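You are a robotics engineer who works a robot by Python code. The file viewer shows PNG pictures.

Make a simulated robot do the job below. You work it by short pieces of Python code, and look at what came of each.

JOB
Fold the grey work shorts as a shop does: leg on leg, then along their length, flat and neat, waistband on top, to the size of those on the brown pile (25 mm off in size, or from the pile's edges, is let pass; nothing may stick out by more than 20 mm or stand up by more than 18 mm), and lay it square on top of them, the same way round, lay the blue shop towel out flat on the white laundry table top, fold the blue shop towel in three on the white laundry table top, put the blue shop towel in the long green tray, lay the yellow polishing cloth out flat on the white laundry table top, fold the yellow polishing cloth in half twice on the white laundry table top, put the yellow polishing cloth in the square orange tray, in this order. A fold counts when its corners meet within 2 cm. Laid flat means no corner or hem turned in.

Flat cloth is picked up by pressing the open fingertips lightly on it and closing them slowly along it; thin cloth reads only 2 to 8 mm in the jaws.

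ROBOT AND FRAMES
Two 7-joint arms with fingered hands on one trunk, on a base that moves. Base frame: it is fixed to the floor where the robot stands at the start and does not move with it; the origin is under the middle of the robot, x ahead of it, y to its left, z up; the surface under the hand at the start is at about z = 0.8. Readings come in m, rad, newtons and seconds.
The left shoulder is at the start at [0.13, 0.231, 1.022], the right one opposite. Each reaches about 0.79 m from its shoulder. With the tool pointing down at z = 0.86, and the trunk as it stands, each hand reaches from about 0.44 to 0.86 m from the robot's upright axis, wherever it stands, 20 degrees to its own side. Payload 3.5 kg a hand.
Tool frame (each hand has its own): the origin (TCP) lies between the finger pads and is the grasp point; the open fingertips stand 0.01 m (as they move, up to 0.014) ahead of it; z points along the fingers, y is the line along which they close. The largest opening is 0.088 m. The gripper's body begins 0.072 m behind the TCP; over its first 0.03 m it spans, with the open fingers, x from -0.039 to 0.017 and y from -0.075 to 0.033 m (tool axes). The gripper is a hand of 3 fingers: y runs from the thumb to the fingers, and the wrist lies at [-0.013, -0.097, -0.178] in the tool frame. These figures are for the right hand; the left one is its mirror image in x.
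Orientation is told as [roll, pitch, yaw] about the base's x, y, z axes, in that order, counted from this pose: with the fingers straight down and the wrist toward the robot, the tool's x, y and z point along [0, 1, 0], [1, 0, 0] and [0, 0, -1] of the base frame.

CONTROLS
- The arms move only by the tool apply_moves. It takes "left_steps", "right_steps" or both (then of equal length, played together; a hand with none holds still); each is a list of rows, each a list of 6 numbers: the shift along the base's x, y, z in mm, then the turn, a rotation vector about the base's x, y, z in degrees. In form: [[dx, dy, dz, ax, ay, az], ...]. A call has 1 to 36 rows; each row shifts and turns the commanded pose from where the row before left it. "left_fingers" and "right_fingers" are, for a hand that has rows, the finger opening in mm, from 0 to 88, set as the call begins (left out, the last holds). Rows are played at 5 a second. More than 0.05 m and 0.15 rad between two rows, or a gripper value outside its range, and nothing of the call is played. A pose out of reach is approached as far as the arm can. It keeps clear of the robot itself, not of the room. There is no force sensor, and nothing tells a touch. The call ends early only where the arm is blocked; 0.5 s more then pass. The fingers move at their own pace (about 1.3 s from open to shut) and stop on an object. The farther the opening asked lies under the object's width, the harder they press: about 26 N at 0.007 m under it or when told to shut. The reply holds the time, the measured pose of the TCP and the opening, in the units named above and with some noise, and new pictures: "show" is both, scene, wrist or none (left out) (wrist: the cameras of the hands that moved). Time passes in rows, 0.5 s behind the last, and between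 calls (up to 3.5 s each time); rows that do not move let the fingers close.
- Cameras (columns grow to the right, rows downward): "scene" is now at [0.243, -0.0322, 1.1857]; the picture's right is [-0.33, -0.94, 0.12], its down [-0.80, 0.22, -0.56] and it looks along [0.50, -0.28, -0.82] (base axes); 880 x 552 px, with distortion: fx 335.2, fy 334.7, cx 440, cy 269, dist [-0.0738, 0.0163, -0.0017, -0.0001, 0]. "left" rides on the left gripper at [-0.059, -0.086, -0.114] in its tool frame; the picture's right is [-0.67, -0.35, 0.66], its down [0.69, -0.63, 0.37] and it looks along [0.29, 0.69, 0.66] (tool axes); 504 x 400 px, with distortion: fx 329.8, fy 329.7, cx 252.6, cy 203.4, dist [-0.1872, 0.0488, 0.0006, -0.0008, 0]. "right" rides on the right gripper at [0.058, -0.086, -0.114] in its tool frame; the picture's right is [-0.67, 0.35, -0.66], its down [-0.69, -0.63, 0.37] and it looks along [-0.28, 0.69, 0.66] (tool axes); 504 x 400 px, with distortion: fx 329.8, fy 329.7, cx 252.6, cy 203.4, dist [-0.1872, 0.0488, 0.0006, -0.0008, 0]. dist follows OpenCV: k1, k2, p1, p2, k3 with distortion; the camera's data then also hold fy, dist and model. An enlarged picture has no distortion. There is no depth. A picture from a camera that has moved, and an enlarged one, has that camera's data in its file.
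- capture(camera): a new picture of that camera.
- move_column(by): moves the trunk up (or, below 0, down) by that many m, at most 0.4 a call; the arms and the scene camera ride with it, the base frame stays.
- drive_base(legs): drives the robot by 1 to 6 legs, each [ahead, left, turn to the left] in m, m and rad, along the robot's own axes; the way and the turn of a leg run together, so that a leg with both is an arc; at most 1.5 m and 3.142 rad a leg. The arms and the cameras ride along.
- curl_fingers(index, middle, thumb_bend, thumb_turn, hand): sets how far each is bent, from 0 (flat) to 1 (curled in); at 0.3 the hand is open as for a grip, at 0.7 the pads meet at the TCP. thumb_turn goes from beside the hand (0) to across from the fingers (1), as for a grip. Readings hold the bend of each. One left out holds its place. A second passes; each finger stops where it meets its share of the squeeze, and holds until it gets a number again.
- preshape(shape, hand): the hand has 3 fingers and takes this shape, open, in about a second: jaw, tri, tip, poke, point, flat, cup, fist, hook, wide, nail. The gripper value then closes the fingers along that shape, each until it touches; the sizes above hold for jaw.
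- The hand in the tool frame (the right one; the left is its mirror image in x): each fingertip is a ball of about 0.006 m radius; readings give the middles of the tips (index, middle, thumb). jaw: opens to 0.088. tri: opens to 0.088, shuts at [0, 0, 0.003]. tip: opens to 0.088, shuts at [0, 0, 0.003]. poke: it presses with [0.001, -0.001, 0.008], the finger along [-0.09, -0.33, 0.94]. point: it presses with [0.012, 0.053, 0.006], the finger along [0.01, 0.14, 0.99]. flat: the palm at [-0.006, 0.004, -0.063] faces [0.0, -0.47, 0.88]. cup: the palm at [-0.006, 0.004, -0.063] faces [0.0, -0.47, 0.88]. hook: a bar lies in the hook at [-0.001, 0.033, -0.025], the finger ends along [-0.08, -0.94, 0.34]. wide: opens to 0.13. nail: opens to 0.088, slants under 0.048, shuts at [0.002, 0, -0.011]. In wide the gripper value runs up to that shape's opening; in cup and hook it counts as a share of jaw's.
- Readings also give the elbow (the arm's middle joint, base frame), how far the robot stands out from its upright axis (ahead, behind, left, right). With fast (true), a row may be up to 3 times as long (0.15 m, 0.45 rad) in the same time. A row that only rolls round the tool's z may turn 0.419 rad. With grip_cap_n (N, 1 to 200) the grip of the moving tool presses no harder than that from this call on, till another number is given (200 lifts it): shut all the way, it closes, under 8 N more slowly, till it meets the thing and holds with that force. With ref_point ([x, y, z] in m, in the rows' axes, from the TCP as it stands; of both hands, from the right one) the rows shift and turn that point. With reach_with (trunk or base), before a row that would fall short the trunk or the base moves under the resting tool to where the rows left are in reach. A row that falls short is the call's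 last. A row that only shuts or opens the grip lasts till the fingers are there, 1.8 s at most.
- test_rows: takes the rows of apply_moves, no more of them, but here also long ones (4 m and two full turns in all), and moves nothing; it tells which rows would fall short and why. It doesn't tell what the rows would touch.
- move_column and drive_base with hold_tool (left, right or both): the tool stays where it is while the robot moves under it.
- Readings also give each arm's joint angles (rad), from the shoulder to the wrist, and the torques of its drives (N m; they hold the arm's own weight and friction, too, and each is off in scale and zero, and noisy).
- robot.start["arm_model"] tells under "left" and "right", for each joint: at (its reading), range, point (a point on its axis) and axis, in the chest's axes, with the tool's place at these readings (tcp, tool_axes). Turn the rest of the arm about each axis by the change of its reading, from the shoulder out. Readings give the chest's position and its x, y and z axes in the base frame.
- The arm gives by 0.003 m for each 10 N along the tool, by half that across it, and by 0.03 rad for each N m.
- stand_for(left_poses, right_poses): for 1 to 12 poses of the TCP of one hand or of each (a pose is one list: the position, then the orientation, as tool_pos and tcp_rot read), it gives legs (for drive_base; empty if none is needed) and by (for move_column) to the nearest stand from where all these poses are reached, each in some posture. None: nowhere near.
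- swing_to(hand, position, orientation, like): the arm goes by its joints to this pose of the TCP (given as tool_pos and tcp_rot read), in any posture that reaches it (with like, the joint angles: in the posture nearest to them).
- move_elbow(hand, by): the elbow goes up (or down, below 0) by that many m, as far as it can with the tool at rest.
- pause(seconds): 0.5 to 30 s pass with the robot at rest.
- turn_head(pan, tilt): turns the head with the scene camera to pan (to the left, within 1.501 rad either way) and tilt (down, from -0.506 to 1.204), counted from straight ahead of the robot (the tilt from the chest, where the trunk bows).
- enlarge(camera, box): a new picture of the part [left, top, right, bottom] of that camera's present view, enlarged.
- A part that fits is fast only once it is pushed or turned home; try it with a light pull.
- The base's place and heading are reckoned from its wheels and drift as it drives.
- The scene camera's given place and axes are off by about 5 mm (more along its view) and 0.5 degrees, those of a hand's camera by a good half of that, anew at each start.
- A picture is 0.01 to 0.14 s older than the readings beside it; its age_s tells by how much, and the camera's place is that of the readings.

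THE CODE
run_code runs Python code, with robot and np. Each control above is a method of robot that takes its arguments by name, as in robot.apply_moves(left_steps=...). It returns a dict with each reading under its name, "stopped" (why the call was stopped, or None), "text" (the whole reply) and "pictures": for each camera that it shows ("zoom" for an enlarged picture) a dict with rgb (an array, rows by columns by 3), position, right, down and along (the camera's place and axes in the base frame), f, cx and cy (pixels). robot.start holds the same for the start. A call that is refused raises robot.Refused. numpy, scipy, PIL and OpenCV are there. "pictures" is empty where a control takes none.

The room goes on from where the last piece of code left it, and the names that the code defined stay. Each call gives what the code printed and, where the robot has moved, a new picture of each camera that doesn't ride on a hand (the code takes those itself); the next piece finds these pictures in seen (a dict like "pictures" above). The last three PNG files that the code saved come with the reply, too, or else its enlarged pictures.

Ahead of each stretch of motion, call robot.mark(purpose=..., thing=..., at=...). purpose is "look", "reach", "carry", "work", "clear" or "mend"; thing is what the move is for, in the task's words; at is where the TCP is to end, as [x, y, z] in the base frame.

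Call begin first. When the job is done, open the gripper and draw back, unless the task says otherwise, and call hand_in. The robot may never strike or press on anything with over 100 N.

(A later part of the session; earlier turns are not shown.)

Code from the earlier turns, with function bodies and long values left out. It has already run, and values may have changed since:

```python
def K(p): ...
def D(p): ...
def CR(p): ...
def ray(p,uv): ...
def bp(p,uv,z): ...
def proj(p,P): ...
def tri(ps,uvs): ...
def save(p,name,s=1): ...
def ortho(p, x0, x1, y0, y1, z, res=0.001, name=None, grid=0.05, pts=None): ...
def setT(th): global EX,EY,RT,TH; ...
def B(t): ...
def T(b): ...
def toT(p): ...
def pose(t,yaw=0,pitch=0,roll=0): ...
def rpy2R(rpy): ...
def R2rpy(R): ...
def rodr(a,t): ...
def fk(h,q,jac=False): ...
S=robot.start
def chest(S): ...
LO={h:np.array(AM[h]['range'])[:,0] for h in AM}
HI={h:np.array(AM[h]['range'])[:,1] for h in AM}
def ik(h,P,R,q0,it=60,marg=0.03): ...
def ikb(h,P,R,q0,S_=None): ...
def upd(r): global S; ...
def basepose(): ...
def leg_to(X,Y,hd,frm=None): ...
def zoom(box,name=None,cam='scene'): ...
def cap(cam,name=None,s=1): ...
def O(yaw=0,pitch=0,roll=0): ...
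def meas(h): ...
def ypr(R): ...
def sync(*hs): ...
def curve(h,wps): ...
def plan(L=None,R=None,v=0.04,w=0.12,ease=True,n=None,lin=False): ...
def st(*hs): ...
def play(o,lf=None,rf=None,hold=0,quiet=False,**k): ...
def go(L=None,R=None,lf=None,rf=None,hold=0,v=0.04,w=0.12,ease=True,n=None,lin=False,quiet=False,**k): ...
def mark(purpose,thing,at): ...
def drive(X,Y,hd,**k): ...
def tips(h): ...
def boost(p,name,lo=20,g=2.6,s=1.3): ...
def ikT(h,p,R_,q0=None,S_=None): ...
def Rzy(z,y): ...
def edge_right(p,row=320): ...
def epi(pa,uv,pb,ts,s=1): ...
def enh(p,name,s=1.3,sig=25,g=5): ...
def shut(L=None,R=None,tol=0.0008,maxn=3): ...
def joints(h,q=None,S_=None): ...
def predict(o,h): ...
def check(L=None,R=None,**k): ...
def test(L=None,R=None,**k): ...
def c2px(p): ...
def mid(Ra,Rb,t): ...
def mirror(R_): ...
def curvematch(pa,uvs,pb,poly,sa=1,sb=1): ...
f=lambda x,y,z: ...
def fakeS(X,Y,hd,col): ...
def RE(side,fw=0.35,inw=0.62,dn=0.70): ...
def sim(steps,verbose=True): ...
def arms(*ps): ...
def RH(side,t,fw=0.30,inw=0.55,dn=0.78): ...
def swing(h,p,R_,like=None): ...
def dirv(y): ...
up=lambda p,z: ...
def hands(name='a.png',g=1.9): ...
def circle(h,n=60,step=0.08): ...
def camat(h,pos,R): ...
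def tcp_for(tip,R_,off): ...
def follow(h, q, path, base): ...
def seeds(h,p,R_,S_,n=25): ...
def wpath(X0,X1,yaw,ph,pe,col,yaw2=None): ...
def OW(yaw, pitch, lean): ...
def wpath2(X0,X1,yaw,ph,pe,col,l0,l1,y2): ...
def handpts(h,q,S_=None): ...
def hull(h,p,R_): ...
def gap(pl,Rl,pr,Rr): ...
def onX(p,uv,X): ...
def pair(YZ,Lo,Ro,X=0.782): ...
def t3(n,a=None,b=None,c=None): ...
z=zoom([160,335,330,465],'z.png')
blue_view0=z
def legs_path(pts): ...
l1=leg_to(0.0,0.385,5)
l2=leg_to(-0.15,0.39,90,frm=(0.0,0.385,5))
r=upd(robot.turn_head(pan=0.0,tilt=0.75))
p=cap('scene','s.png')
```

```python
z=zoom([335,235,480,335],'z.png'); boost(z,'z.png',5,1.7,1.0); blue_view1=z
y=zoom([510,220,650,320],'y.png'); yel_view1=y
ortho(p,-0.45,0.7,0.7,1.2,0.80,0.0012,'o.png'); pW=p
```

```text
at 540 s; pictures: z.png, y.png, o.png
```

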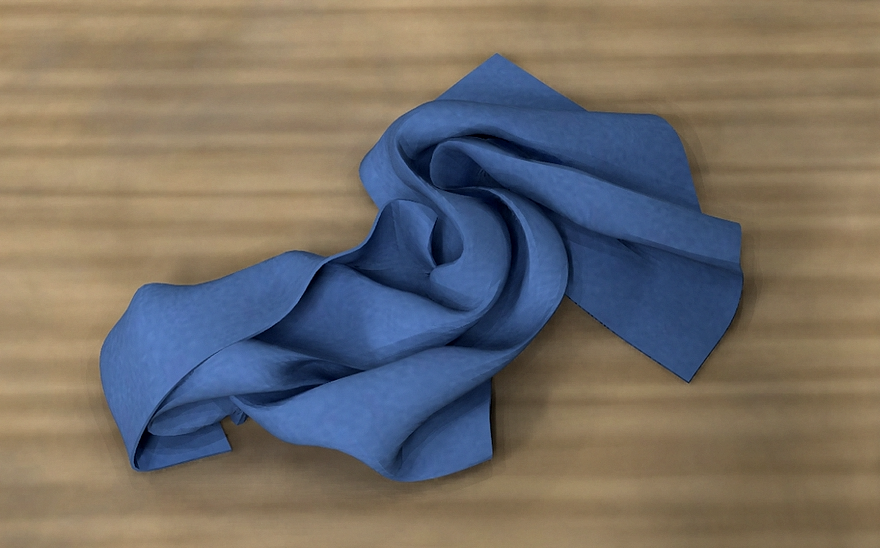

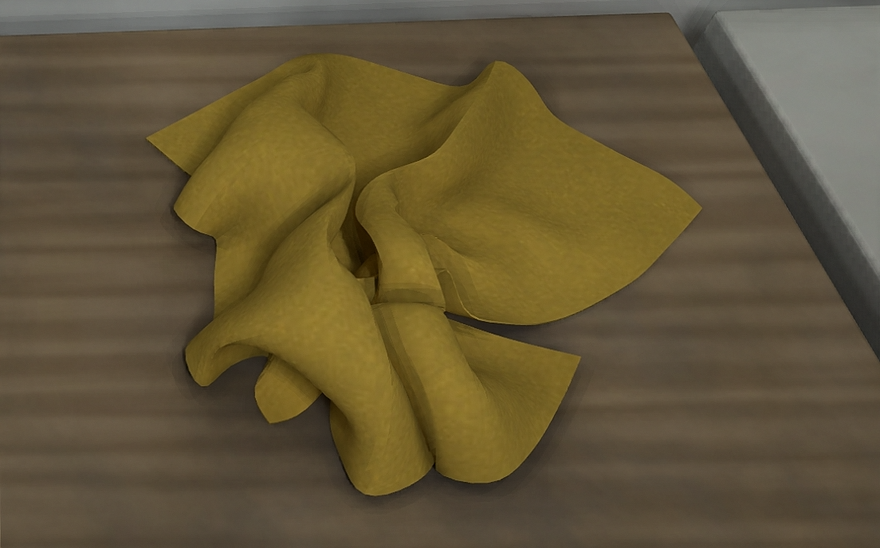

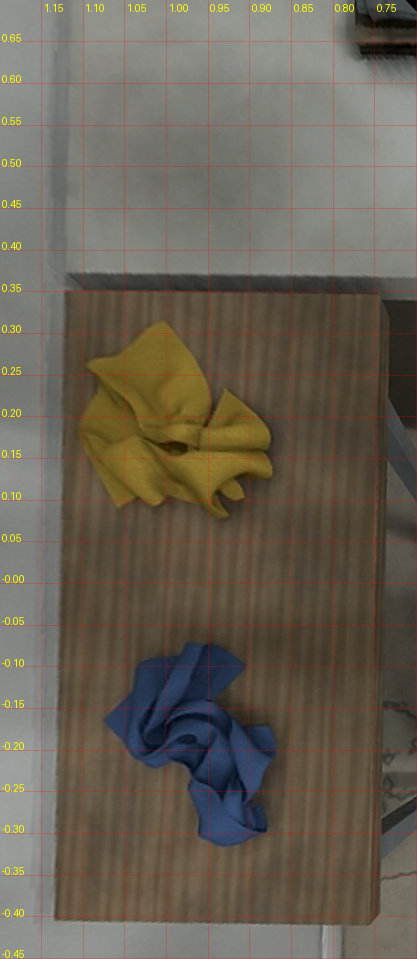

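```python
v0,v1=blue_view0,blue_view1
pts={'A':((627,302),(688,381)),'B':((592,56),(497,53)),'C':((446,416),(493,457)),'D':((268,456),(231,449))}
for k,(a,b) in pts.items():
    X,e=tri([v0,v1],[a,b]); print(k,X.round(3),np.round(e,1),bp(v0,a,0.803).round(3),bp(v1,b,0.803).round(3))
z=zoom([345,280,425,330],'z.png'); boost(z,'z.png',5,1.9,1.0)
zl=zoom([100,100,400,400],None,'left'); zr=zoom([100,100,400,400],None,'right')
boost({'rgb':np.hstack([zl['rgb'],zr['rgb']])},'a.png',5,1.5,1.2)
```

```text
A [-0.098  0.9    0.806] [0.4 0.4] [-0.101  0.902  0.803] [-0.097  0.902  0.803]
B [-0.163  1.063  0.811] [2.4 3. ] [-0.171  1.071  0.803] [-0.163  1.073  0.803]
C [-0.169  0.868  0.811] [2.8 3. ] [-0.177  0.873  0.803] [-0.169  0.874  0.803]
D [-0.261  0.879  0.808] [4.4 4.8] [-0.267  0.881  0.803] [-0.262  0.884  0.803]
at 540 s; pictures: z.png, a.png
```

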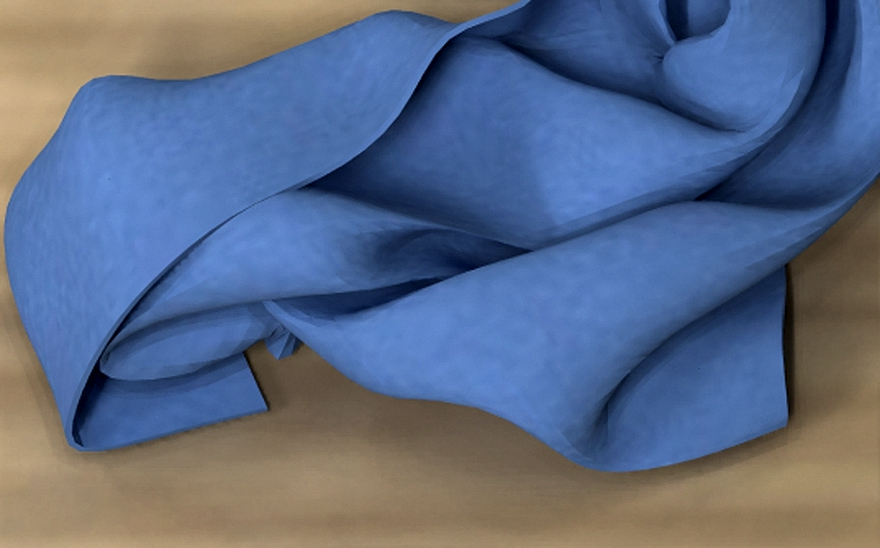

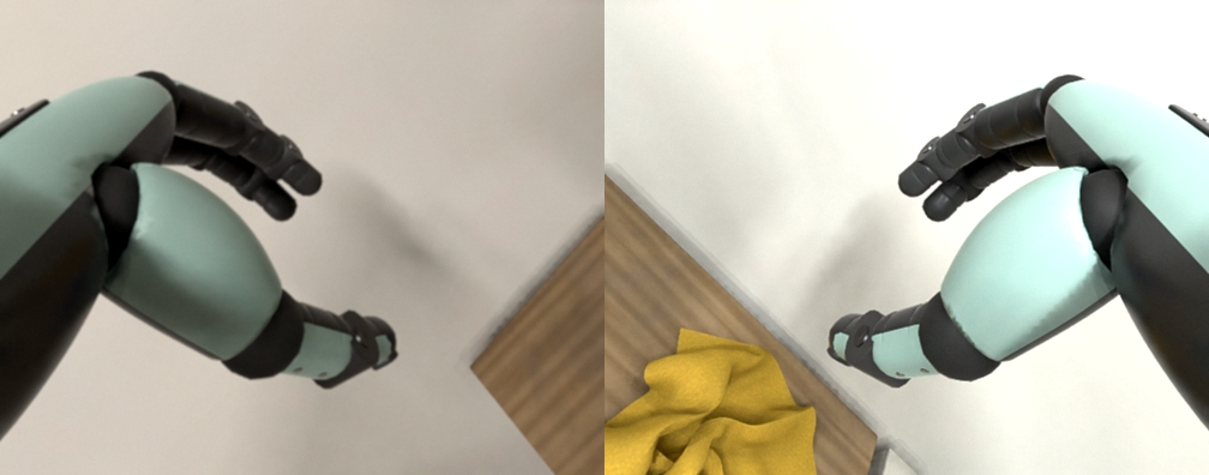

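```python
P=[bp(v0,(627,302),0.803)]
for a,b in [((680,222),(744,282)),((660,156),(740,225)),((667,77),(660,116))]:
    X,e=tri([v0,v1],[a,b]); print(X.round(3),np.round(e,1)); P.append(X)
print(bp(v0,(648,190),0.81).round(3),bp(v0,(648,190),0.82).round(3),bp(v0,(686,168),0.803).round(3),bp(v0,(689,130),0.81).round(3),bp(v0,(635,82),0.803).round(3),bp(v1,(588,111),0.803).round(3))
for a,b in [((190,493),(137,470)),((303,285),(325,262)),((412,207),(390,203))]:
    X,e=tri([v0,v1],[a,b]); print(X.round(3),np.round(e,1))
yv=yel_view1
for uv in [(700,209),(148,138),(580,358),(272,422),(500,62),(450,87),(320,55),(560,120),(240,88),(640,280),(530,324),(465,316)]: print(uv,bp(yv,uv,0.803).round(3))
```

```text
[-0.075  0.931  0.816] [10.  11.4]
[-0.075  0.946  0.837] [0.1 0.2]
[-0.099  1.014  0.822] [1.5 1.9]
[-0.101  0.955  0.81 ] [-0.092  0.946  0.82 ] [-0.089  0.968  0.803] [-0.087  0.985  0.81 ] [-0.136  1.039  0.803] [-0.127  1.037  0.803]
[-0.293  0.871  0.811] [4.8 5.2]
[-0.224  0.919  0.86 ] [5.6 6.6]
[-0.203  0.961  0.842] [1.2 1.5]
(700, 209) [0.312 0.999 0.803]
(148, 138) [0.091 1.055 0.803]
(580, 358) [0.232 0.927 0.803]
(272, 422) [0.103 0.905 0.803]
(500, 62) [0.26  1.091 0.803]
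(450, 87) [0.232 1.077 0.803]
(320, 55) [0.181 1.101 0.803]
(560, 120) [0.273 1.054 0.803]
(240, 88) [0.139 1.083 0.803]
(640, 280) [0.271 0.964 0.803]
(530, 324) [0.219 0.945 0.803]
(465, 316) [0.194 0.95  0.803]
at 540 s; pictures: none, as the robot has not moved
```

```python
print(LO['right'].round(2),HI['right'].round(2)); print(LO['left'].round(2),HI['left'].round(2))
col=-0.1-S['trunk travel left (down, up)'][0]; print('col',col,T(S['chest position']),T(fakeS(*basepose(),col)['chest position']))
pA=np.array([-0.087,0.921,0.81]); pB=np.array([-0.15,1.05,0.81])
for base in [basepose(),(-0.35,0.42,60),(-0.45,0.45,45)]:
    print('base',np.round(base,2))
    for yaw in [-40,-15,10,40]:
        r=follow('right',np.array(S['right_joint angles']),[(np.array([base[0],base[1],0])+rodr([0,0,1],np.radians(base[2]))@np.array([0.5,-0.2,1.145]),O(base[2]+10,-20,0),col),(up(pA,0.9),O(yaw,0,0),col),(pA,O(yaw,0,0),col)],base)
        print('  A',yaw,'follow',None if r[0] is None else (np.round(r[0][:3],2),r[0][3][-1].round(2)),'seeds',[q.round(1) for q in seeds('right',pA,O(yaw,0,0),fakeS(*base,col),12)][:3])
    for yaw in [45,70]:
        r=follow('left',np.array(S['left_joint angles']),[(np.array([base[0],base[1],0])+rodr([0,0,1],np.radians(base[2]))@np.array([0.5,0.2,1.145]),O(base[2]-10,-20,0),col),(up(pB,0.9),O(yaw,0,0),col),(pB,O(yaw,0,0),col)],base)
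        print('  B',yaw,'follow',None if r[0] is None else (np.round(r[0][:3],2),r[0][3][-1].round(2)))
```

```text
[-1.15 -0.4  -2.57  0.03 -2.86 -2.86 -3.  ] [2.97 2.57 2.57 2.51 2.86 2.86 3.  ]
[-1.15 -0.4  -2.57  0.03 -2.86 -2.86 -3.  ] [2.97 2.57 2.57 2.51 2.86 2.86 3.  ]
col 0.13799999999999998 [-0.1553  0.4041  1.1612] [-0.156   0.4069  1.1591]
base [-0.16  0.39 86.15]
  A -40 follow None seeds []
  A -15 follow None seeds [array([ 1.5, -0. , -1.7,  0.5, -2.5,  2.2, -1.3]), array([ 1.6, -0.1, -2. ,  0.5, -2.1,  2. , -1.2]), array([ 1.4, -0.1, -1.1,  0.5,  1.7, -2.5, -2.8])]
  A 10 follow (array([0.03, 1.17, 0.9 ]), array([ 1.88, -0.  , -2.35,  0.96,  2.41, -1.52,  2.96])) seeds [array([ 1.7,  0.1, -1.9,  1. , -2.2,  1.8, -1.2]), array([ 1.3,  0.1, -1.2,  1. ,  2.8,  2.5, -1.8]), array([ 1.9, -0. , -2.4,  1. ,  2.5, -1.5,  2.9])]
  A 40 follow (array([0.04, 1.06, 0.87]), array([ 1.35,  0.32, -1.41,  1.32,  1.43, -2.08,  2.84])) seeds [array([ 1.1,  0.2, -1. ,  1.3,  2.5,  2.3, -2.2]), array([ 1.6,  0.3, -1.8,  1.3, -2.6,  1.7, -1.3]), array([ 1.4,  0.3, -1.4,  1.3,  1.4, -2.1,  2.8])]
  B 45 follow (array([0.36, 1.05, 1.01]), array([ 1.25,  0.35, -1.03,  0.78,  1.46, -0.89,  0.1 ]))
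  B 70 follow (array([0.35, 1.05, 0.99]), array([ 1.27,  0.37, -1.14,  0.93,  1.07, -0.99,  0.94]))
base [-0.35  0.42 60.  ]
  A -40 follow None seeds []
  A -15 follow None seeds []
  A 10 follow (array([0.18, 1.07, 0.9 ]), array([ 1.44,  0.03, -1.41,  0.83,  1.4 , -1.93,  2.67])) seeds [array([ 1.1, -0.3, -0.3,  0.8,  1.9,  2. , -2.3]), array([ 1.9, -0.2, -2.5,  0.8, -1.4,  1.2, -1.4]), array([ 1.1, -0.3, -0.4,  0.8,  0.3, -2.1,  2.3])]
  A 40 follow (array([0.28, 1.05, 0.87]), array([ 1.34,  0.24, -1.34,  1.19,  1.1 , -1.7 ,  2.21])) seeds [array([ 1.5,  0.3, -1.6,  1.2, -2.8,  1.6, -1.8]), array([ 1.1,  0.1, -1. ,  1.2,  0.8, -1.8,  2. ]), array([ 2. , -0.1, -2.5,  1.2,  1.9, -0.8,  2.3])]
  B 45 follow (array([0.36, 1.04, 1.01]), array([ 1.14,  0.64, -1.08,  1.18,  1.1 , -0.99,  0.89]))
  B 70 follow (array([0.35, 1.05, 0.99]), array([ 1.2 ,  0.58, -1.16,  1.19,  0.98, -1.27,  1.56]))
base [-0.45  0.45 45.  ]
  A -40 follow None seeds []
  A -15 follow None seeds []
  A 10 follow (array([0.19, 1.07, 0.9 ]), array([ 1.5 , -0.21, -1.37,  0.38,  1.2 , -1.55,  2.15])) seeds [array([ 1.3, -0.4, -0.2,  0.4,  0. , -1.6,  1.9]), array([ 1.5, -0.2, -1.5,  0.4, -2.7,  1.5, -1.9]), array([ 1.5, -0.2, -1.2,  0.4,  1. , -1.6,  2.1])]
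  A 40 follow (array([0.3 , 1.06, 0.87]), array([ 1.37,  0.09, -1.31,  0.93,  0.99, -1.4 ,  1.79])) seeds [array([ 1.5,  0.1, -1.5,  0.9, -2.7,  1.3, -2. ]), array([ 1.9, -0.1, -2.4,  0.9,  1.8, -0.7,  1.9]), array([ 1.1, -0.1, -0.8,  0.9,  0.6, -1.5,  1.5])]
  B 45 follow (array([0.35, 1.05, 1.01]), array([ 1.08,  0.78, -1.07,  1.3 ,  1.02, -1.09,  1.21]))
  B 70 follow (array([0.34, 1.06, 0.99]), array([ 1.16,  0.7 , -1.17,  1.26,  1.01, -1.41,  1.81]))
at 540 s; pictures: none, as the robot has not moved
```

```python
for uv in [(552,443),(546,436),(560,438),(378,454),(384,446),(368,448)]: print('leg',uv,bp(pW,uv,0.0).round(3))
for uv in [(281,385),(700,364),(624,222),(318,233)]: print('top',uv,bp(pW,uv,0.80).round(3))
bx=np.array(basepose()); Rb=rodr([0,0,1],np.radians(-bx[2]))
for zz in [0.2,0.3,0.4]:
    print(zz,[ (Rb@(bp(pW,uv,zz)-[bx[0],bx[1],0]))[:2].round(3) for uv in [(300,552),(318,522),(340,500),(375,490),(440,490),(505,490),(545,500),(580,550)]])
res=[]
for X in [-0.16,-0.22,-0.28,-0.34]:
  for Y in [0.40,0.45]:
    for hd in [55,70,86]:
        base=(X,Y,hd)
        out=[]
        for yaw in [0,10]:
            r=follow('right',np.array(S['right_joint angles']),[(np.array([base[0],base[1],0])+rodr([0,0,1],np.radians(base[2]))@np.array([0.5,-0.2,1.145]),O(base[2]+10,-20,0),col),(up(pA,0.9),O(yaw,0,0),col),(pA,O(yaw,0,0),col)],base)
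            out.append(None if r[0] is None else (round(r[0][0],2),r[0][3][-1].round(1)))
        print(base,out)
```

```text
leg (552, 443) [0.291 0.781 0.   ]
leg (546, 436) [0.275 0.808 0.   ]
leg (560, 438) [0.327 0.796 0.   ]
leg (378, 454) [-0.359  0.79   0.   ]
leg (384, 446) [-0.338  0.816  0.   ]
leg (368, 448) [-0.397  0.813  0.   ]
top (281, 385) [-0.407  0.757  0.8  ]
top (700, 364) [0.343 0.741 0.8  ]
top (624, 222) [0.357 1.121 0.8  ]
top (318, 233) [-0.403  1.131  0.8  ]
0.2 [array([0.093, 0.384]), array([0.164, 0.348]), array([0.22 , 0.294]), array([0.248, 0.193]), array([ 0.25, -0.  ]), array([ 0.249, -0.194]), array([ 0.22 , -0.309]), array([ 0.098, -0.385])]
0.3 [array([0.098, 0.351]), array([0.162, 0.318]), array([0.214, 0.268]), array([0.239, 0.177]), array([ 0.241, -0.   ]), array([ 0.239, -0.177]), array([ 0.214, -0.282]), array([ 0.102, -0.352])]
0.4 [array([0.102, 0.318]), array([0.161, 0.288]), array([0.207, 0.243]), array([0.23, 0.16]), array([ 0.232, -0.   ]), array([ 0.23, -0.16]), array([ 0.207, -0.256]), array([ 0.106, -0.319])]
(-0.16, 0.4, 55) [None, None]
(-0.16, 0.4, 70) [None, None]
(-0.16, 0.4, 86) [(np.float64(0.03), array([ 1.9, -0.1, -2.5,  0.9,  2.7, -1.5,  3. ])), (np.float64(0.03), array([ 1.9, -0. , -2.4,  1. ,  2.4, -1.5,  3. ]))]
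(-0.16, 0.45, 55) [None, None]
(-0.16, 0.45, 70) [(np.float64(0.03), array([ 1.9, -0.4, -2.4,  0.7,  2.7, -1.7,  3. ])), (np.float64(0.03), array([ 1.9, -0.3, -2.2,  0.9,  2.4, -1.6,  2.9]))]
(-0.16, 0.45, 86) [None, None]
(-0.22, 0.4, 55) [None, None]
(-0.22, 0.4, 70) [(np.float64(0.03), array([ 1.6, -0.3, -2.1,  0.3,  2.3, -1.8,  2.8])), (np.float64(0.03), array([ 1.7, -0.1, -1.9,  0.7,  1.9, -1.8,  2.8]))]
(-0.22, 0.4, 86) [(np.float64(0.03), array([ 1.9,  0.1, -2.5,  1.1,  2.5, -1.4,  3. ])), (np.float64(0.03), array([ 1.9,  0.1, -2.4,  1.2,  2.3, -1.4,  3. ]))]
(-0.22, 0.45, 55) [None, None]
(-0.22, 0.45, 70) [(np.float64(0.03), array([ 2. , -0.2, -2.4,  1. ,  2.5, -1.5,  3. ])), (np.float64(0.03), array([ 1.9, -0.1, -2.2,  1.1,  2.2, -1.5,  3. ]))]
(-0.22, 0.45, 86) [None, None]
(-0.28, 0.4, 55) [None, None]
(-0.28, 0.4, 70) [(np.float64(0.03), array([ 1.7, -0. , -2. ,  0.7,  2.1, -1.7,  2.9])), (np.float64(0.03), array([ 1.6,  0.1, -1.8,  0.9,  1.8, -1.8,  2.9]))]
(-0.28, 0.4, 86) [(np.float64(0.03), array([ 1.9,  0.2, -2.5,  1.2,  2.4, -1.3,  3. ])), (np.float64(0.03), array([ 1.9,  0.3, -2.4,  1.3,  2.1, -1.3,  3. ]))]
(-0.28, 0.45, 55) [(np.float64(0.03), array([ 1.7, -0.3, -2. ,  0.6,  2.1, -1.8,  2.8])), (np.float64(0.03), array([ 1.6, -0.2, -1.6,  0.8,  1.6, -1.9,  2.8]))]
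(-0.28, 0.45, 70) [(np.float64(0.03), array([ 2. , -0. , -2.4,  1.1,  2.3, -1.4,  3. ])), (np.float64(0.03), array([ 1.9,  0.1, -2.2,  1.2,  2.1, -1.4,  3. ]))]
(-0.28, 0.45, 86) [None, None]
(-0.34, 0.4, 55) [None, None]
(-0.34, 0.4, 70) [(np.float64(0.03), array([ 1.7,  0.1, -1.9,  0.9,  2. , -1.7,  2.9])), (np.float64(0.03), array([ 1.4,  0.2, -1.4,  1. ,  1.5, -2. ,  2.8]))]
(-0.34, 0.4, 86) [(np.float64(0.03), array([ 1.9,  0.4, -2.5,  1.3,  2.2, -1.3,  3. ])), (np.float64(0.03), array([ 1.9,  0.5, -2.4,  1.4,  2. , -1.3,  3. ]))]
(-0.34, 0.45, 55) [(np.float64(0.03), array([ 1.6, -0.1, -1.8,  0.7,  1.8, -1.8,  2.8])), (np.float64(0.11), array([ 1.5, -0. , -1.4,  0.9,  1.4, -2. ,  2.7]))]
(-0.34, 0.45, 70) [(np.float64(0.03), array([ 1.9,  0.2, -2.3,  1.2,  2.2, -1.4,  3. ])), (np.float64(0.03), array([ 1.8,  0.3, -2.1,  1.3,  1.9, -1.5,  3. ]))]
(-0.34, 0.45, 86) [None, None]
at 540 s; pictures: none, as the robot has not moved
```

```python
BT='blue shop towel'
cA=bp(v1,(688,381),0.803); e_=bp(v1,(567,296),0.803)-cA; print(cA,np.degrees(np.arctan2(e_[1],e_[0])),np.linalg.norm(e_))
e_=e_/np.linalg.norm(e_); n_=np.array([e_[1],-e_[0],0])
pA=cA+0.02*e_+0.006*n_; pA[2]=0.81; RA=O(46,-3,0); print(pA)
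R=[(np.array([-0.03,0.90,0.99]),O(66,-10,0)),(up(pA,0.865),RA)]
L=[(np.array([-0.35,0.95,1.07]),O(76,-15,0)),(np.array([-0.37,0.99,1.0]),O(76,-10,0))]
print(check(L,R,v=0.04)); print(gap(L[-1][0],L[-1][1],pA,RA))
print(check(None,R+[(pA,RA)],v=0.04))
```

```text
[-0.0974  0.9019  0.803 ] 135.659245108761 0.059215833477039986
[-0.1075  0.9201  0.81  ]
left model ok True min elbow [-0.618  0.67   1.144] min wrist z 1.121 q_end [ 1.1   1.25 -0.88  1.86  1.27 -1.17  1.13]
right model ok True min elbow [0.093 0.736 1.088] min wrist z 0.995 q_end [ 1.42  0.32 -1.37  1.41  1.49 -2.2   2.84]
10 rows: every row is in reach
True
0.13147888536168342
right model ok True min elbow [0.083 0.726 1.058] min wrist z 0.94 q_end [ 1.33  0.26 -1.42  1.3   1.33 -2.06  2.77]
11 rows: every row is in reach
True
at 540 s; pictures: scene
```

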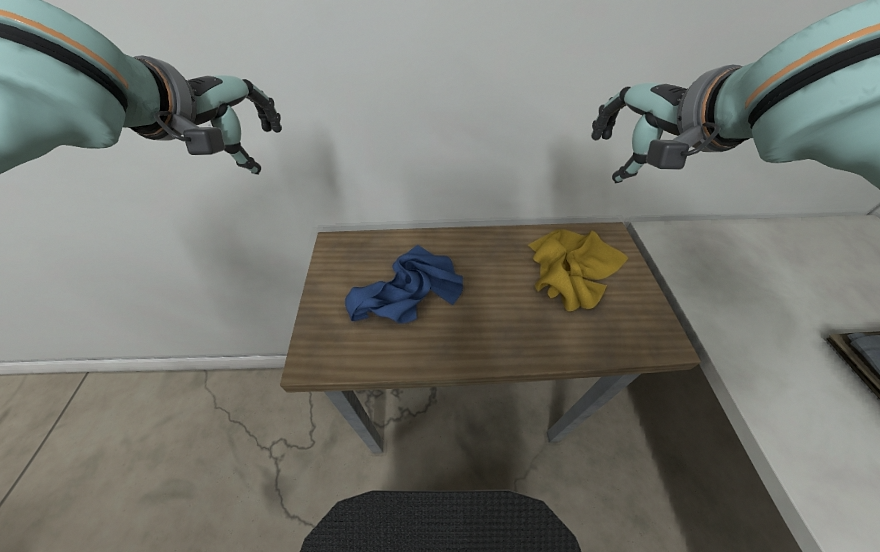

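```python
mark('reach',BT,pA)
go(L=L,R=R,lf=36,rf=36,v=0.04)
p=cap('scene'); hr=cap('right'); hl=cap('left')
boost({'rgb':np.hstack([hl['rgb'],hr['rgb']])},'a.png',5,1.4,1.6)
z=zoom([335,215,500,345],'z.png'); print(tips('right'))
```

```text
left at [-0.371   0.9904  0.9985] ypr [ 76.2 -10.1  -0. ] err [-1.   0.4 -1.5] w 0.0357 q [ 1.1   1.26 -0.87  1.88  1.26 -1.18  1.15]
right at [-0.1099  0.9181  0.8677] ypr [46.  -3.2 -0.2] err [-2.4 -2.   2.7] w 0.036 q [ 1.44  0.33 -1.4   1.44  1.54 -2.22  2.89]
[[-0.0966  0.9393  0.8661]
 [-0.0874  0.9293  0.8657]
 [-0.1265  0.9     0.8651]]
at 544 s; pictures: scene, a.png, z.png
```

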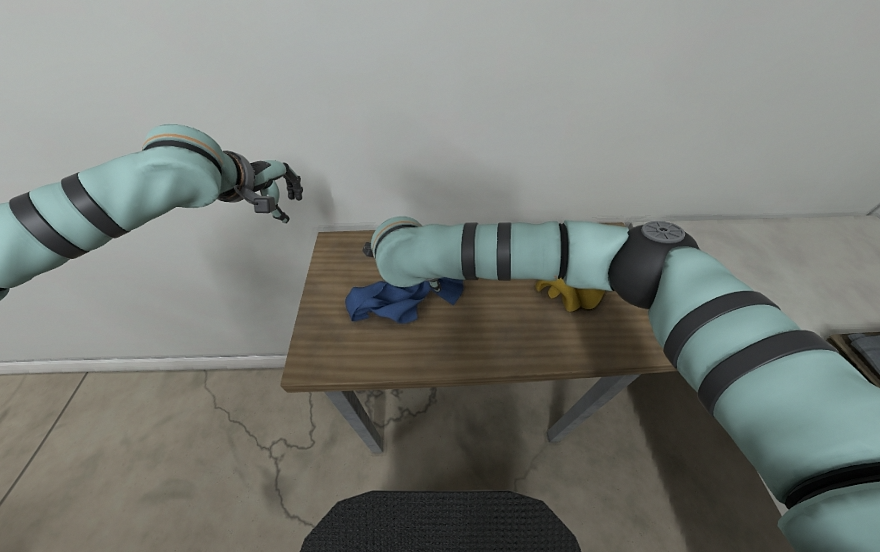

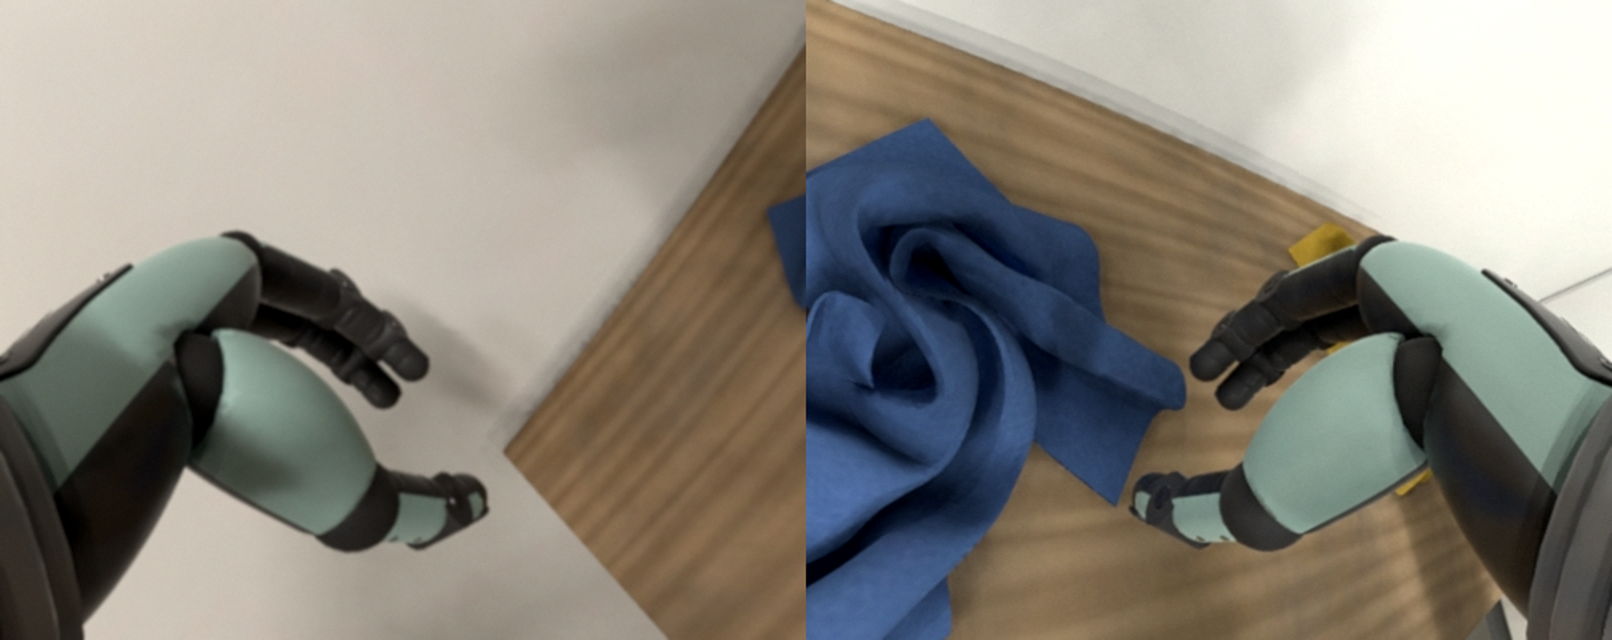

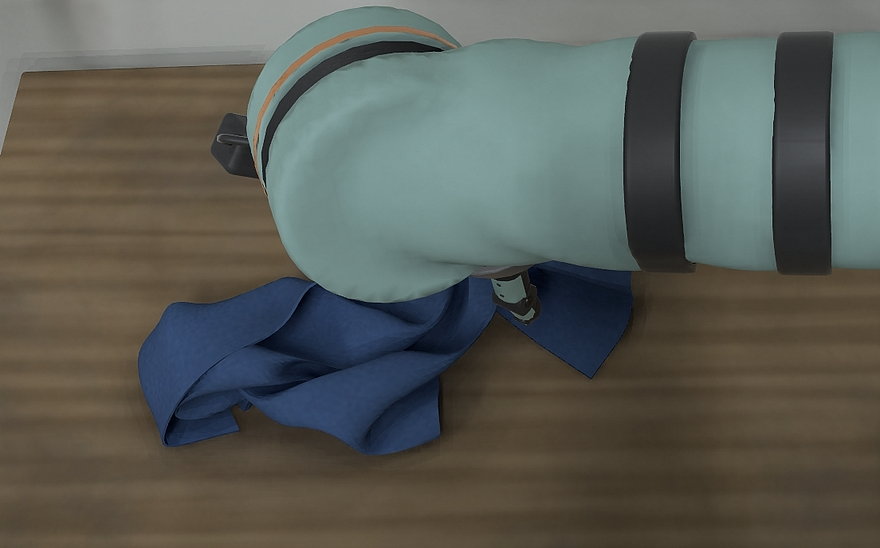

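```python
f=lambda u,v:((u-806.4)/1.6,v/1.6)
for k,a,b in [('A',f(1116,505),(688,381)),('B',f(928,118),(497,53)),('ridge',f(1183,370),(740,225)),('ridge2',f(1085,232),(660,116))]:
    X,e=tri([hr,v1],[a,b]); print(k,X.round(4),np.round(e,1),bp(hr,a,0.803).round(4))
print(bp(hr,f(1036,443),0.803),bp(hr,f(1150,425),0.81))
print(tri([hl,hr],[(769/1.6,209/1.6),f(928,118)]))
```

```text
A [-0.0971  0.9023  0.8029] [0.7 1.2] [-0.0967  0.9026  0.803 ]
B [-0.1628  1.0626  0.8121] [1.3 2.1] [-0.16    1.0706  0.803 ]
ridge [-0.0751  0.9473  0.8349] [1.  1.7] [-0.0442  0.9587  0.803 ]
ridge2 [-0.0989  1.0152  0.8204] [1.6 2.8] [-0.0866  1.0273  0.803 ]
[-0.1259  0.9294  0.803 ] [-0.0773  0.9315  0.81  ]
(array([-0.1581,  1.0783,  0.794 ]), [1.2446243349792125, 1.8668798875080053])
at 544 s; pictures: none, as the robot has not moved
```

```python
pA=np.array([-0.108,0.9215,0.8085])
go(R=[(up(pA,0.825),RA),(pA,RA)],v=[0.025,0.01]); print(tips('right'))
a0=zoom([104,170,334,380],None,'right')
shut(R=1)
a1=zoom([104,170,334,380],None,'right')
boost({'rgb':np.hstack([a0['rgb'],a1['rgb']])},'a.png',5,1.6,1.3)
```

```text
right at [-0.1098  0.9205  0.811 ] ypr [46.  -3.2 -0.2] err [-1.8 -1.   2.5] w 0.0365 q [ 1.35  0.26 -1.44  1.32  1.35 -2.06  2.79]
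[[-0.0965  0.9416  0.8094]
 [-0.0873  0.9316  0.809 ]
 [-0.1263  0.9031  0.8079]]
right at [-0.1102  0.9208  0.8114] ypr [46.  -3.2 -0.2] err [-2.2 -0.7  2.9] w 0.0003 q [ 1.35  0.26 -1.44  1.32  1.35 -2.06  2.79]
[[[0.0057, 0.0024, 0.0023], [-0.0089, -0.0002, 0.0038], [-0.0007, -0.0057, 0.0039]]]
at 547 s; pictures: scene, a.png
```

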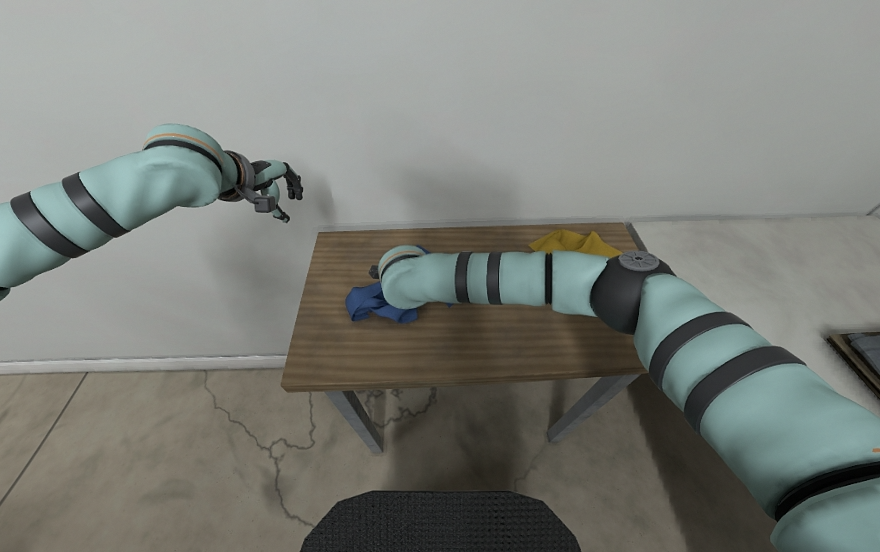

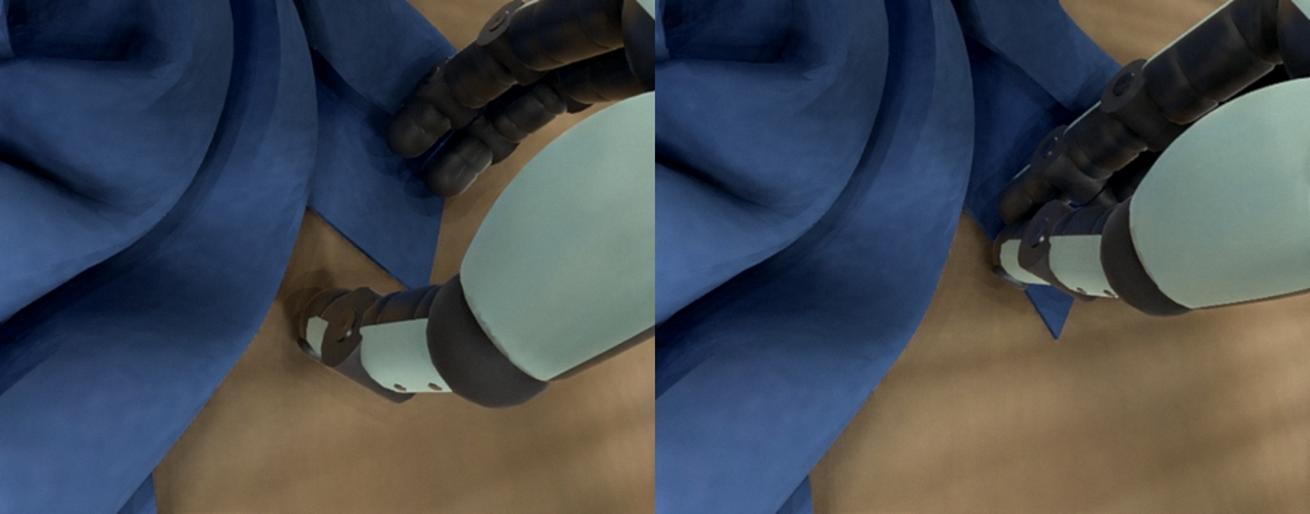

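```python
mark('carry',BT,[-0.02,0.92,0.86])
go(R=[(np.array([-0.102,0.92,0.835]),O(49,-3,0))],v=0.015)
a1=zoom([130,220,290,360],None,'right'); boost(a1,'a.png',0,2.2,1.0)
z=zoom([335,215,500,345],'z.png')
```

```text
right at [-0.1039  0.9199  0.835 ] ypr [48.8 -3.2 -0.2] err [-1.9 -0.1  0. ] w 0.0003 q [ 1.38  0.33 -1.42  1.42  1.39 -2.1   2.78]
at 548 s; pictures: scene, a.png, z.png
```

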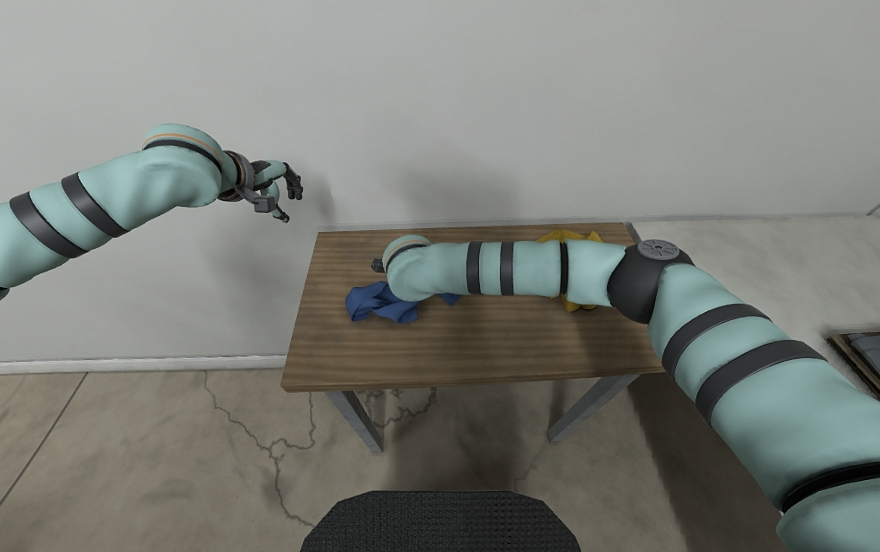

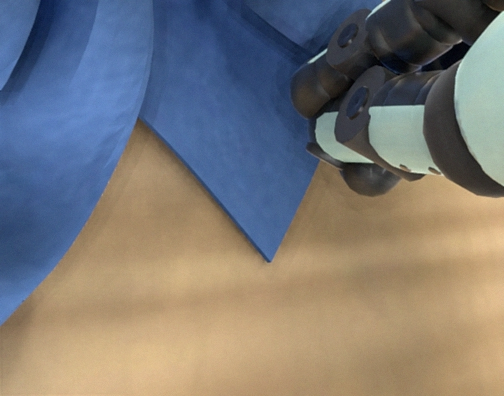

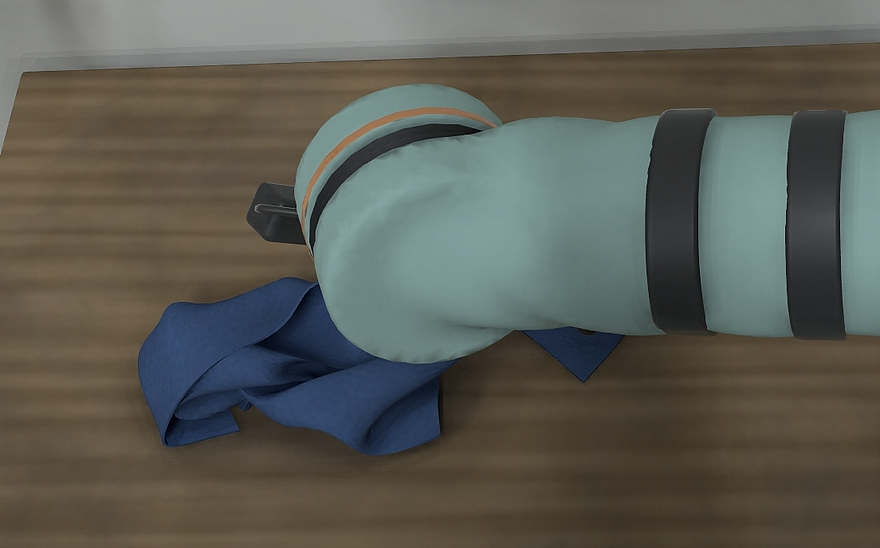

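```python
c=bp(a1,(269,262),0.803); d_=bp(a1,(140,118),0.803)-c; ab=bp(a1,(320,165),0.806)-c
print(c,np.degrees(np.arctan2(d_[1],d_[0])),np.degrees(np.arctan2(ab[1],ab[0])))
e_=d_/np.linalg.norm(d_); n_=np.array([e_[1],-e_[0],0])
pA=c+0.019*e_+0.021*n_+np.array([0.0015,0.0005,0]); pA[2]=0.805; RA=O(46,-1,0); print(pA)
mark('mend',BT,pA)
go(R=[(up(pA,0.838),RA)],rf=27,hold=2); print(tips('right'))
go(R=[(up(pA,0.818),RA),(pA,RA)],v=[0.02,0.008]); print(tips('right'))
a0=zoom([104,170,334,380],None,'right')
boost(a0,'a.png',0,2.0,1.3)
```

```text
[-0.1013  0.8985  0.803 ] 130.30132944397727 49.55005625202911
[-0.0961  0.927   0.805 ]
right at [-0.0977  0.9262  0.8379] ypr [46.3 -0.9 -0.2] err [-1.6 -0.9 -0.1] w 0.027 q [ 1.38  0.34 -1.4   1.39  1.42 -2.09  2.77]
[[-0.0876  0.9428  0.8357]
 [-0.0787  0.9334  0.8349]
 [-0.1117  0.9119  0.8359]]
right at [-0.0986  0.9263  0.8116] ypr [45.9 -1.4 -0.1] err [-2.5 -0.7  6.6] w 0.0274 q [ 1.34  0.3  -1.42  1.32  1.34 -2.02  2.74]
[[-0.0884  0.9429  0.8096]
 [-0.0796  0.9335  0.8087]
 [-0.1127  0.9122  0.8094]]
at 551 s; pictures: scene, a.png
```

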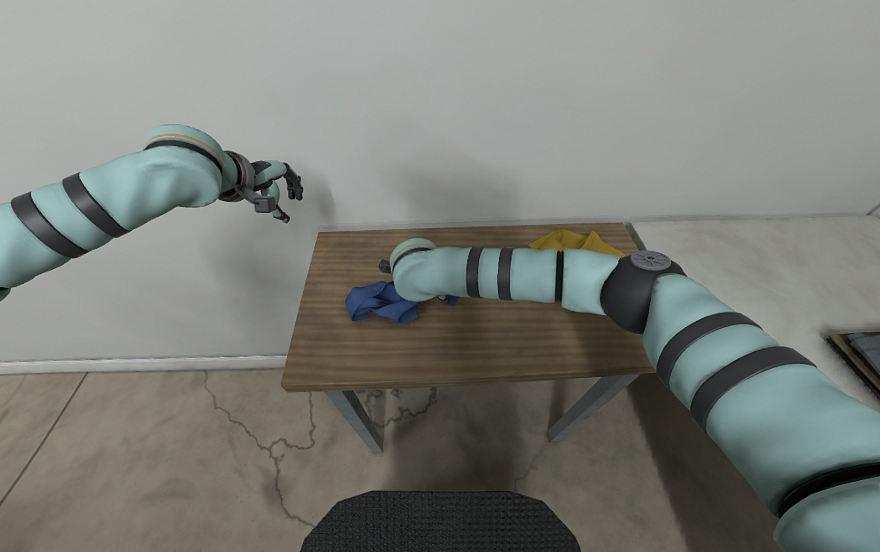

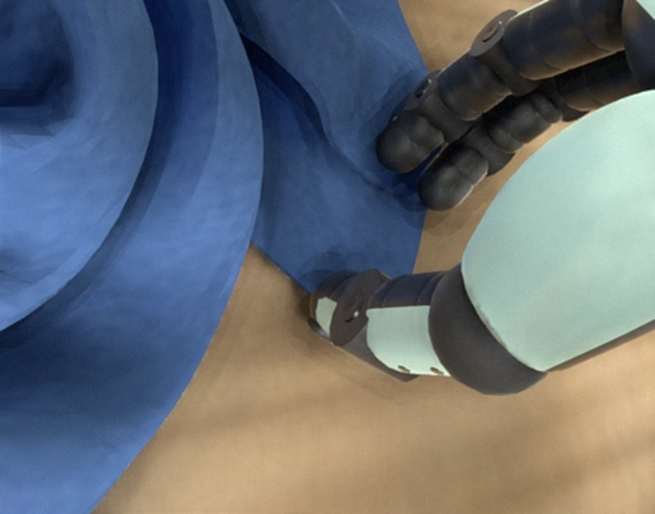

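```python
pA=pA-0.005*n_+0.002*e_; pA[2]=0.807
go(R=[(up(pA+0.003*n_,0.828),RA),(up(pA-0.002*n_,0.828),RA)],rf=21,v=[0.015,0.01],quiet=True)
go(R=[(up(pA-0.002*n_,0.815),RA),(pA,RA)],v=[0.012,0.008]); print(tips('right'))
a0=zoom([104,170,334,380],None,'right')
boost(a0,'a.png',0,2.0,1.3)
```

```text
right at [-0.1025  0.9258  0.811 ] ypr [45.9 -1.3  0.1] err [-1.3  0.5  4. ] w 0.0199 q [ 1.34  0.29 -1.41  1.31  1.34 -2.02  2.74]
[[-0.095   0.9405  0.8082]
 [-0.0849  0.9311  0.8074]
 [-0.1144  0.9138  0.8074]]
at 553 s; pictures: scene, a.png
```

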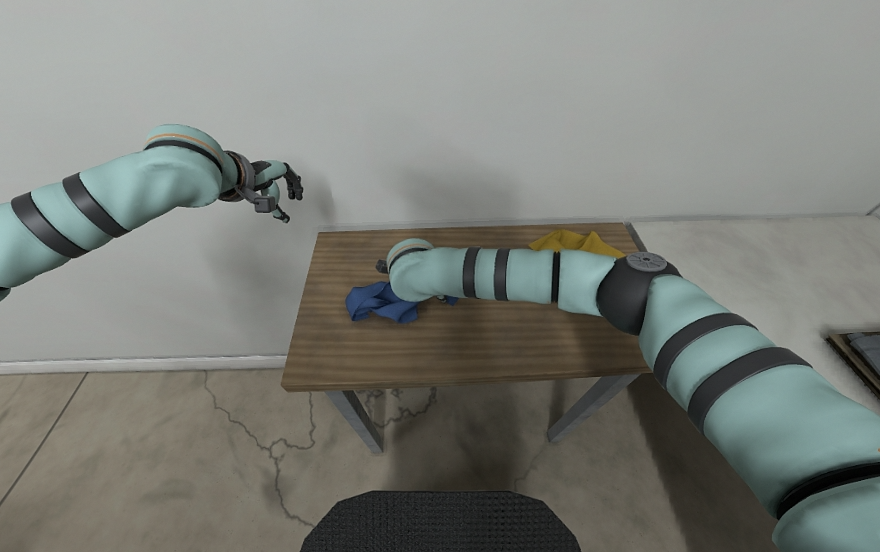

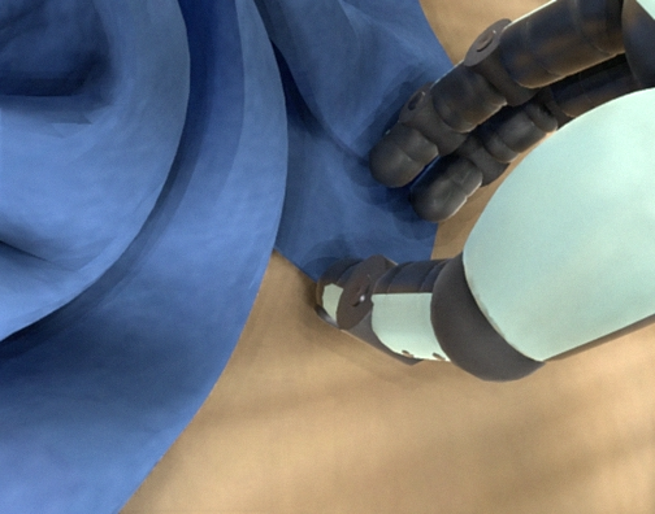

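```python
shut(R=1)
a0=zoom([130,220,290,360],None,'right')
mark('carry',BT,[-0.02,0.92,0.86])
go(R=[(np.array([-0.096,0.922,0.835]),O(49,-2,0))],v=0.015)
a1=zoom([130,220,290,360],None,'right'); boost({'rgb':np.hstack([a0['rgb'],a1['rgb']])},'a.png',0,2.2,1.2)
```

```text
right at [-0.1012  0.9265  0.8092] ypr [45.9 -1.3  0.1] err [-0.   1.2  2.2] w 0.0 q [ 1.34  0.29 -1.41  1.31  1.34 -2.02  2.74]
[[[0.0056, 0.009, 0.0024], [-0.0105, -0.0013, 0.0026], [0.0009, 0.0019, 0.0019]]]
right at [-0.0973  0.9216  0.8375] ypr [49.1 -2.1 -0.2] err [-1.3 -0.4  2.5] w 0.0 q [ 1.37  0.35 -1.4   1.43  1.39 -2.09  2.75]
at 556 s; pictures: scene, a.png
```

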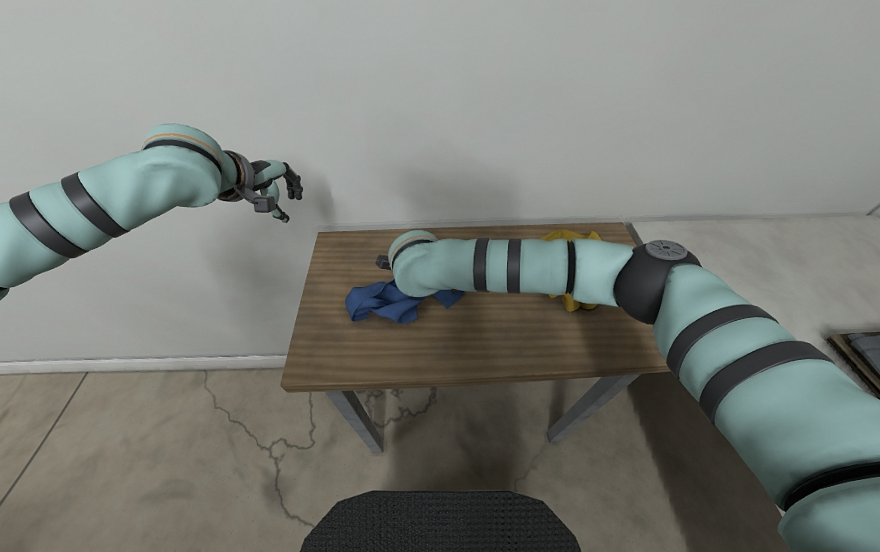

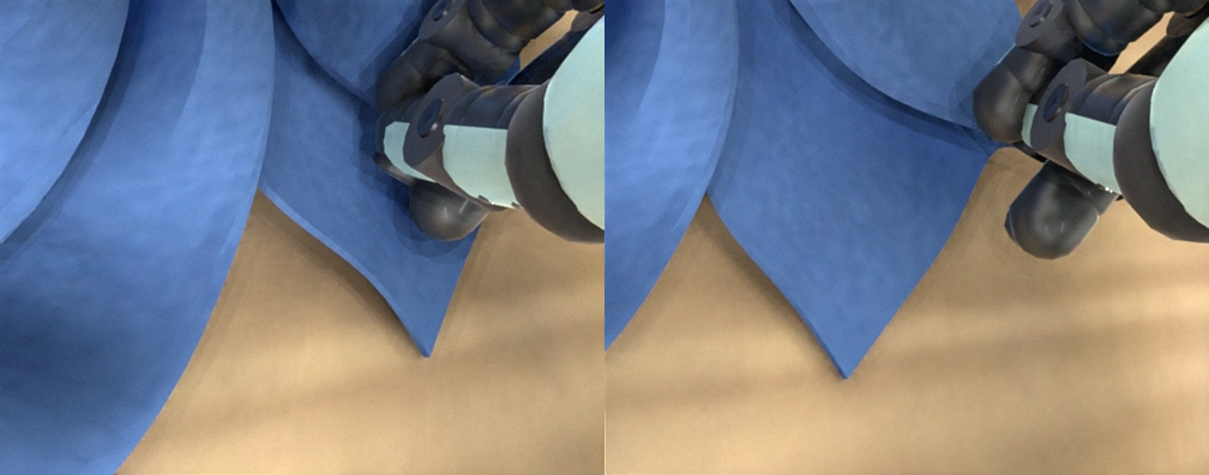

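```python
print('after close',bp(a0,(428/1.2,356/1.2),0.804))
g=lambda u,v:((u-604.8)/1.2,v/1.2)
for uv in [(846,377),(706,192),(995,148),(900,115),(830,65)]: print(uv,bp(a1,g(*uv),0.805).round(4),bp(a1,g(*uv),0.815).round(4))
hr=cap('right'); boost(hr,'a.png',0,1.7,1.8)
hl2=zoom([400,60,504,300],None,'left'); boost(hl2,'b.png',0,1.7,1.2)
```

```text
after close [-0.1039  0.8966  0.804 ]
(846, 377) [-0.1113  0.894   0.805 ] [-0.1177  0.8939  0.815 ]
(706, 192) [-0.131   0.9225  0.805 ] [-0.136   0.9204  0.815 ]
(995, 148) [-0.0741  0.9279  0.805 ] [-0.0831  0.9254  0.815 ]
(900, 115) [-0.0945  0.9341  0.805 ] [-0.1021  0.9312  0.815 ]
(830, 65) [-0.1074  0.9427  0.805 ] [-0.1141  0.9392  0.815 ]
at 556 s; pictures: a.png, b.png
```

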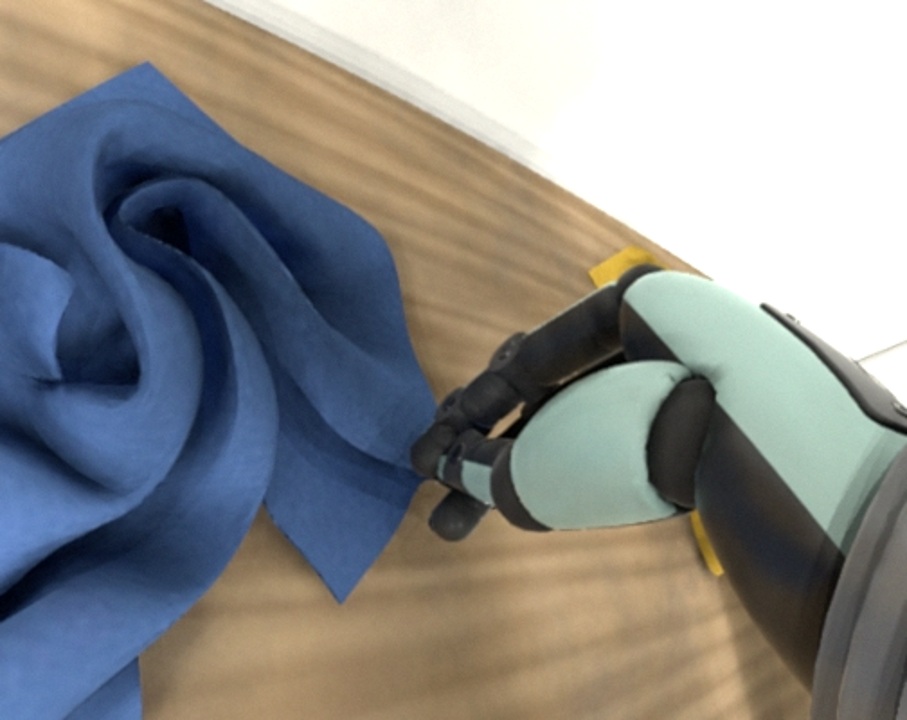

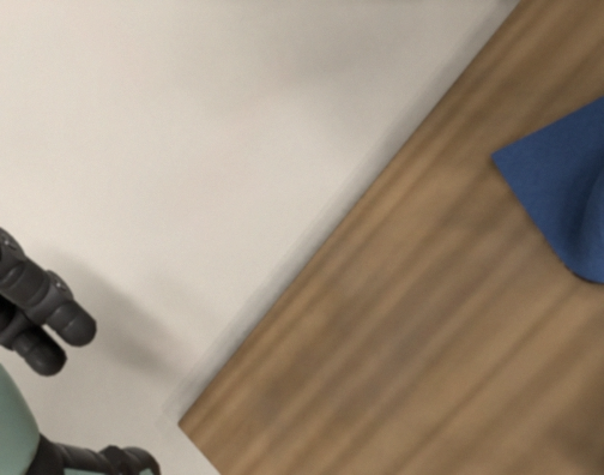

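```python
z=zoom([415,270,495,320],'z.png'); boost(z,'z.png',0,2.0,1.0)
hz=zoom([120,190,270,350],None,'right'); boost(hz,'a.png',0,2.0,1.6)
```

```text
at 556 s; pictures: z.png, a.png
```

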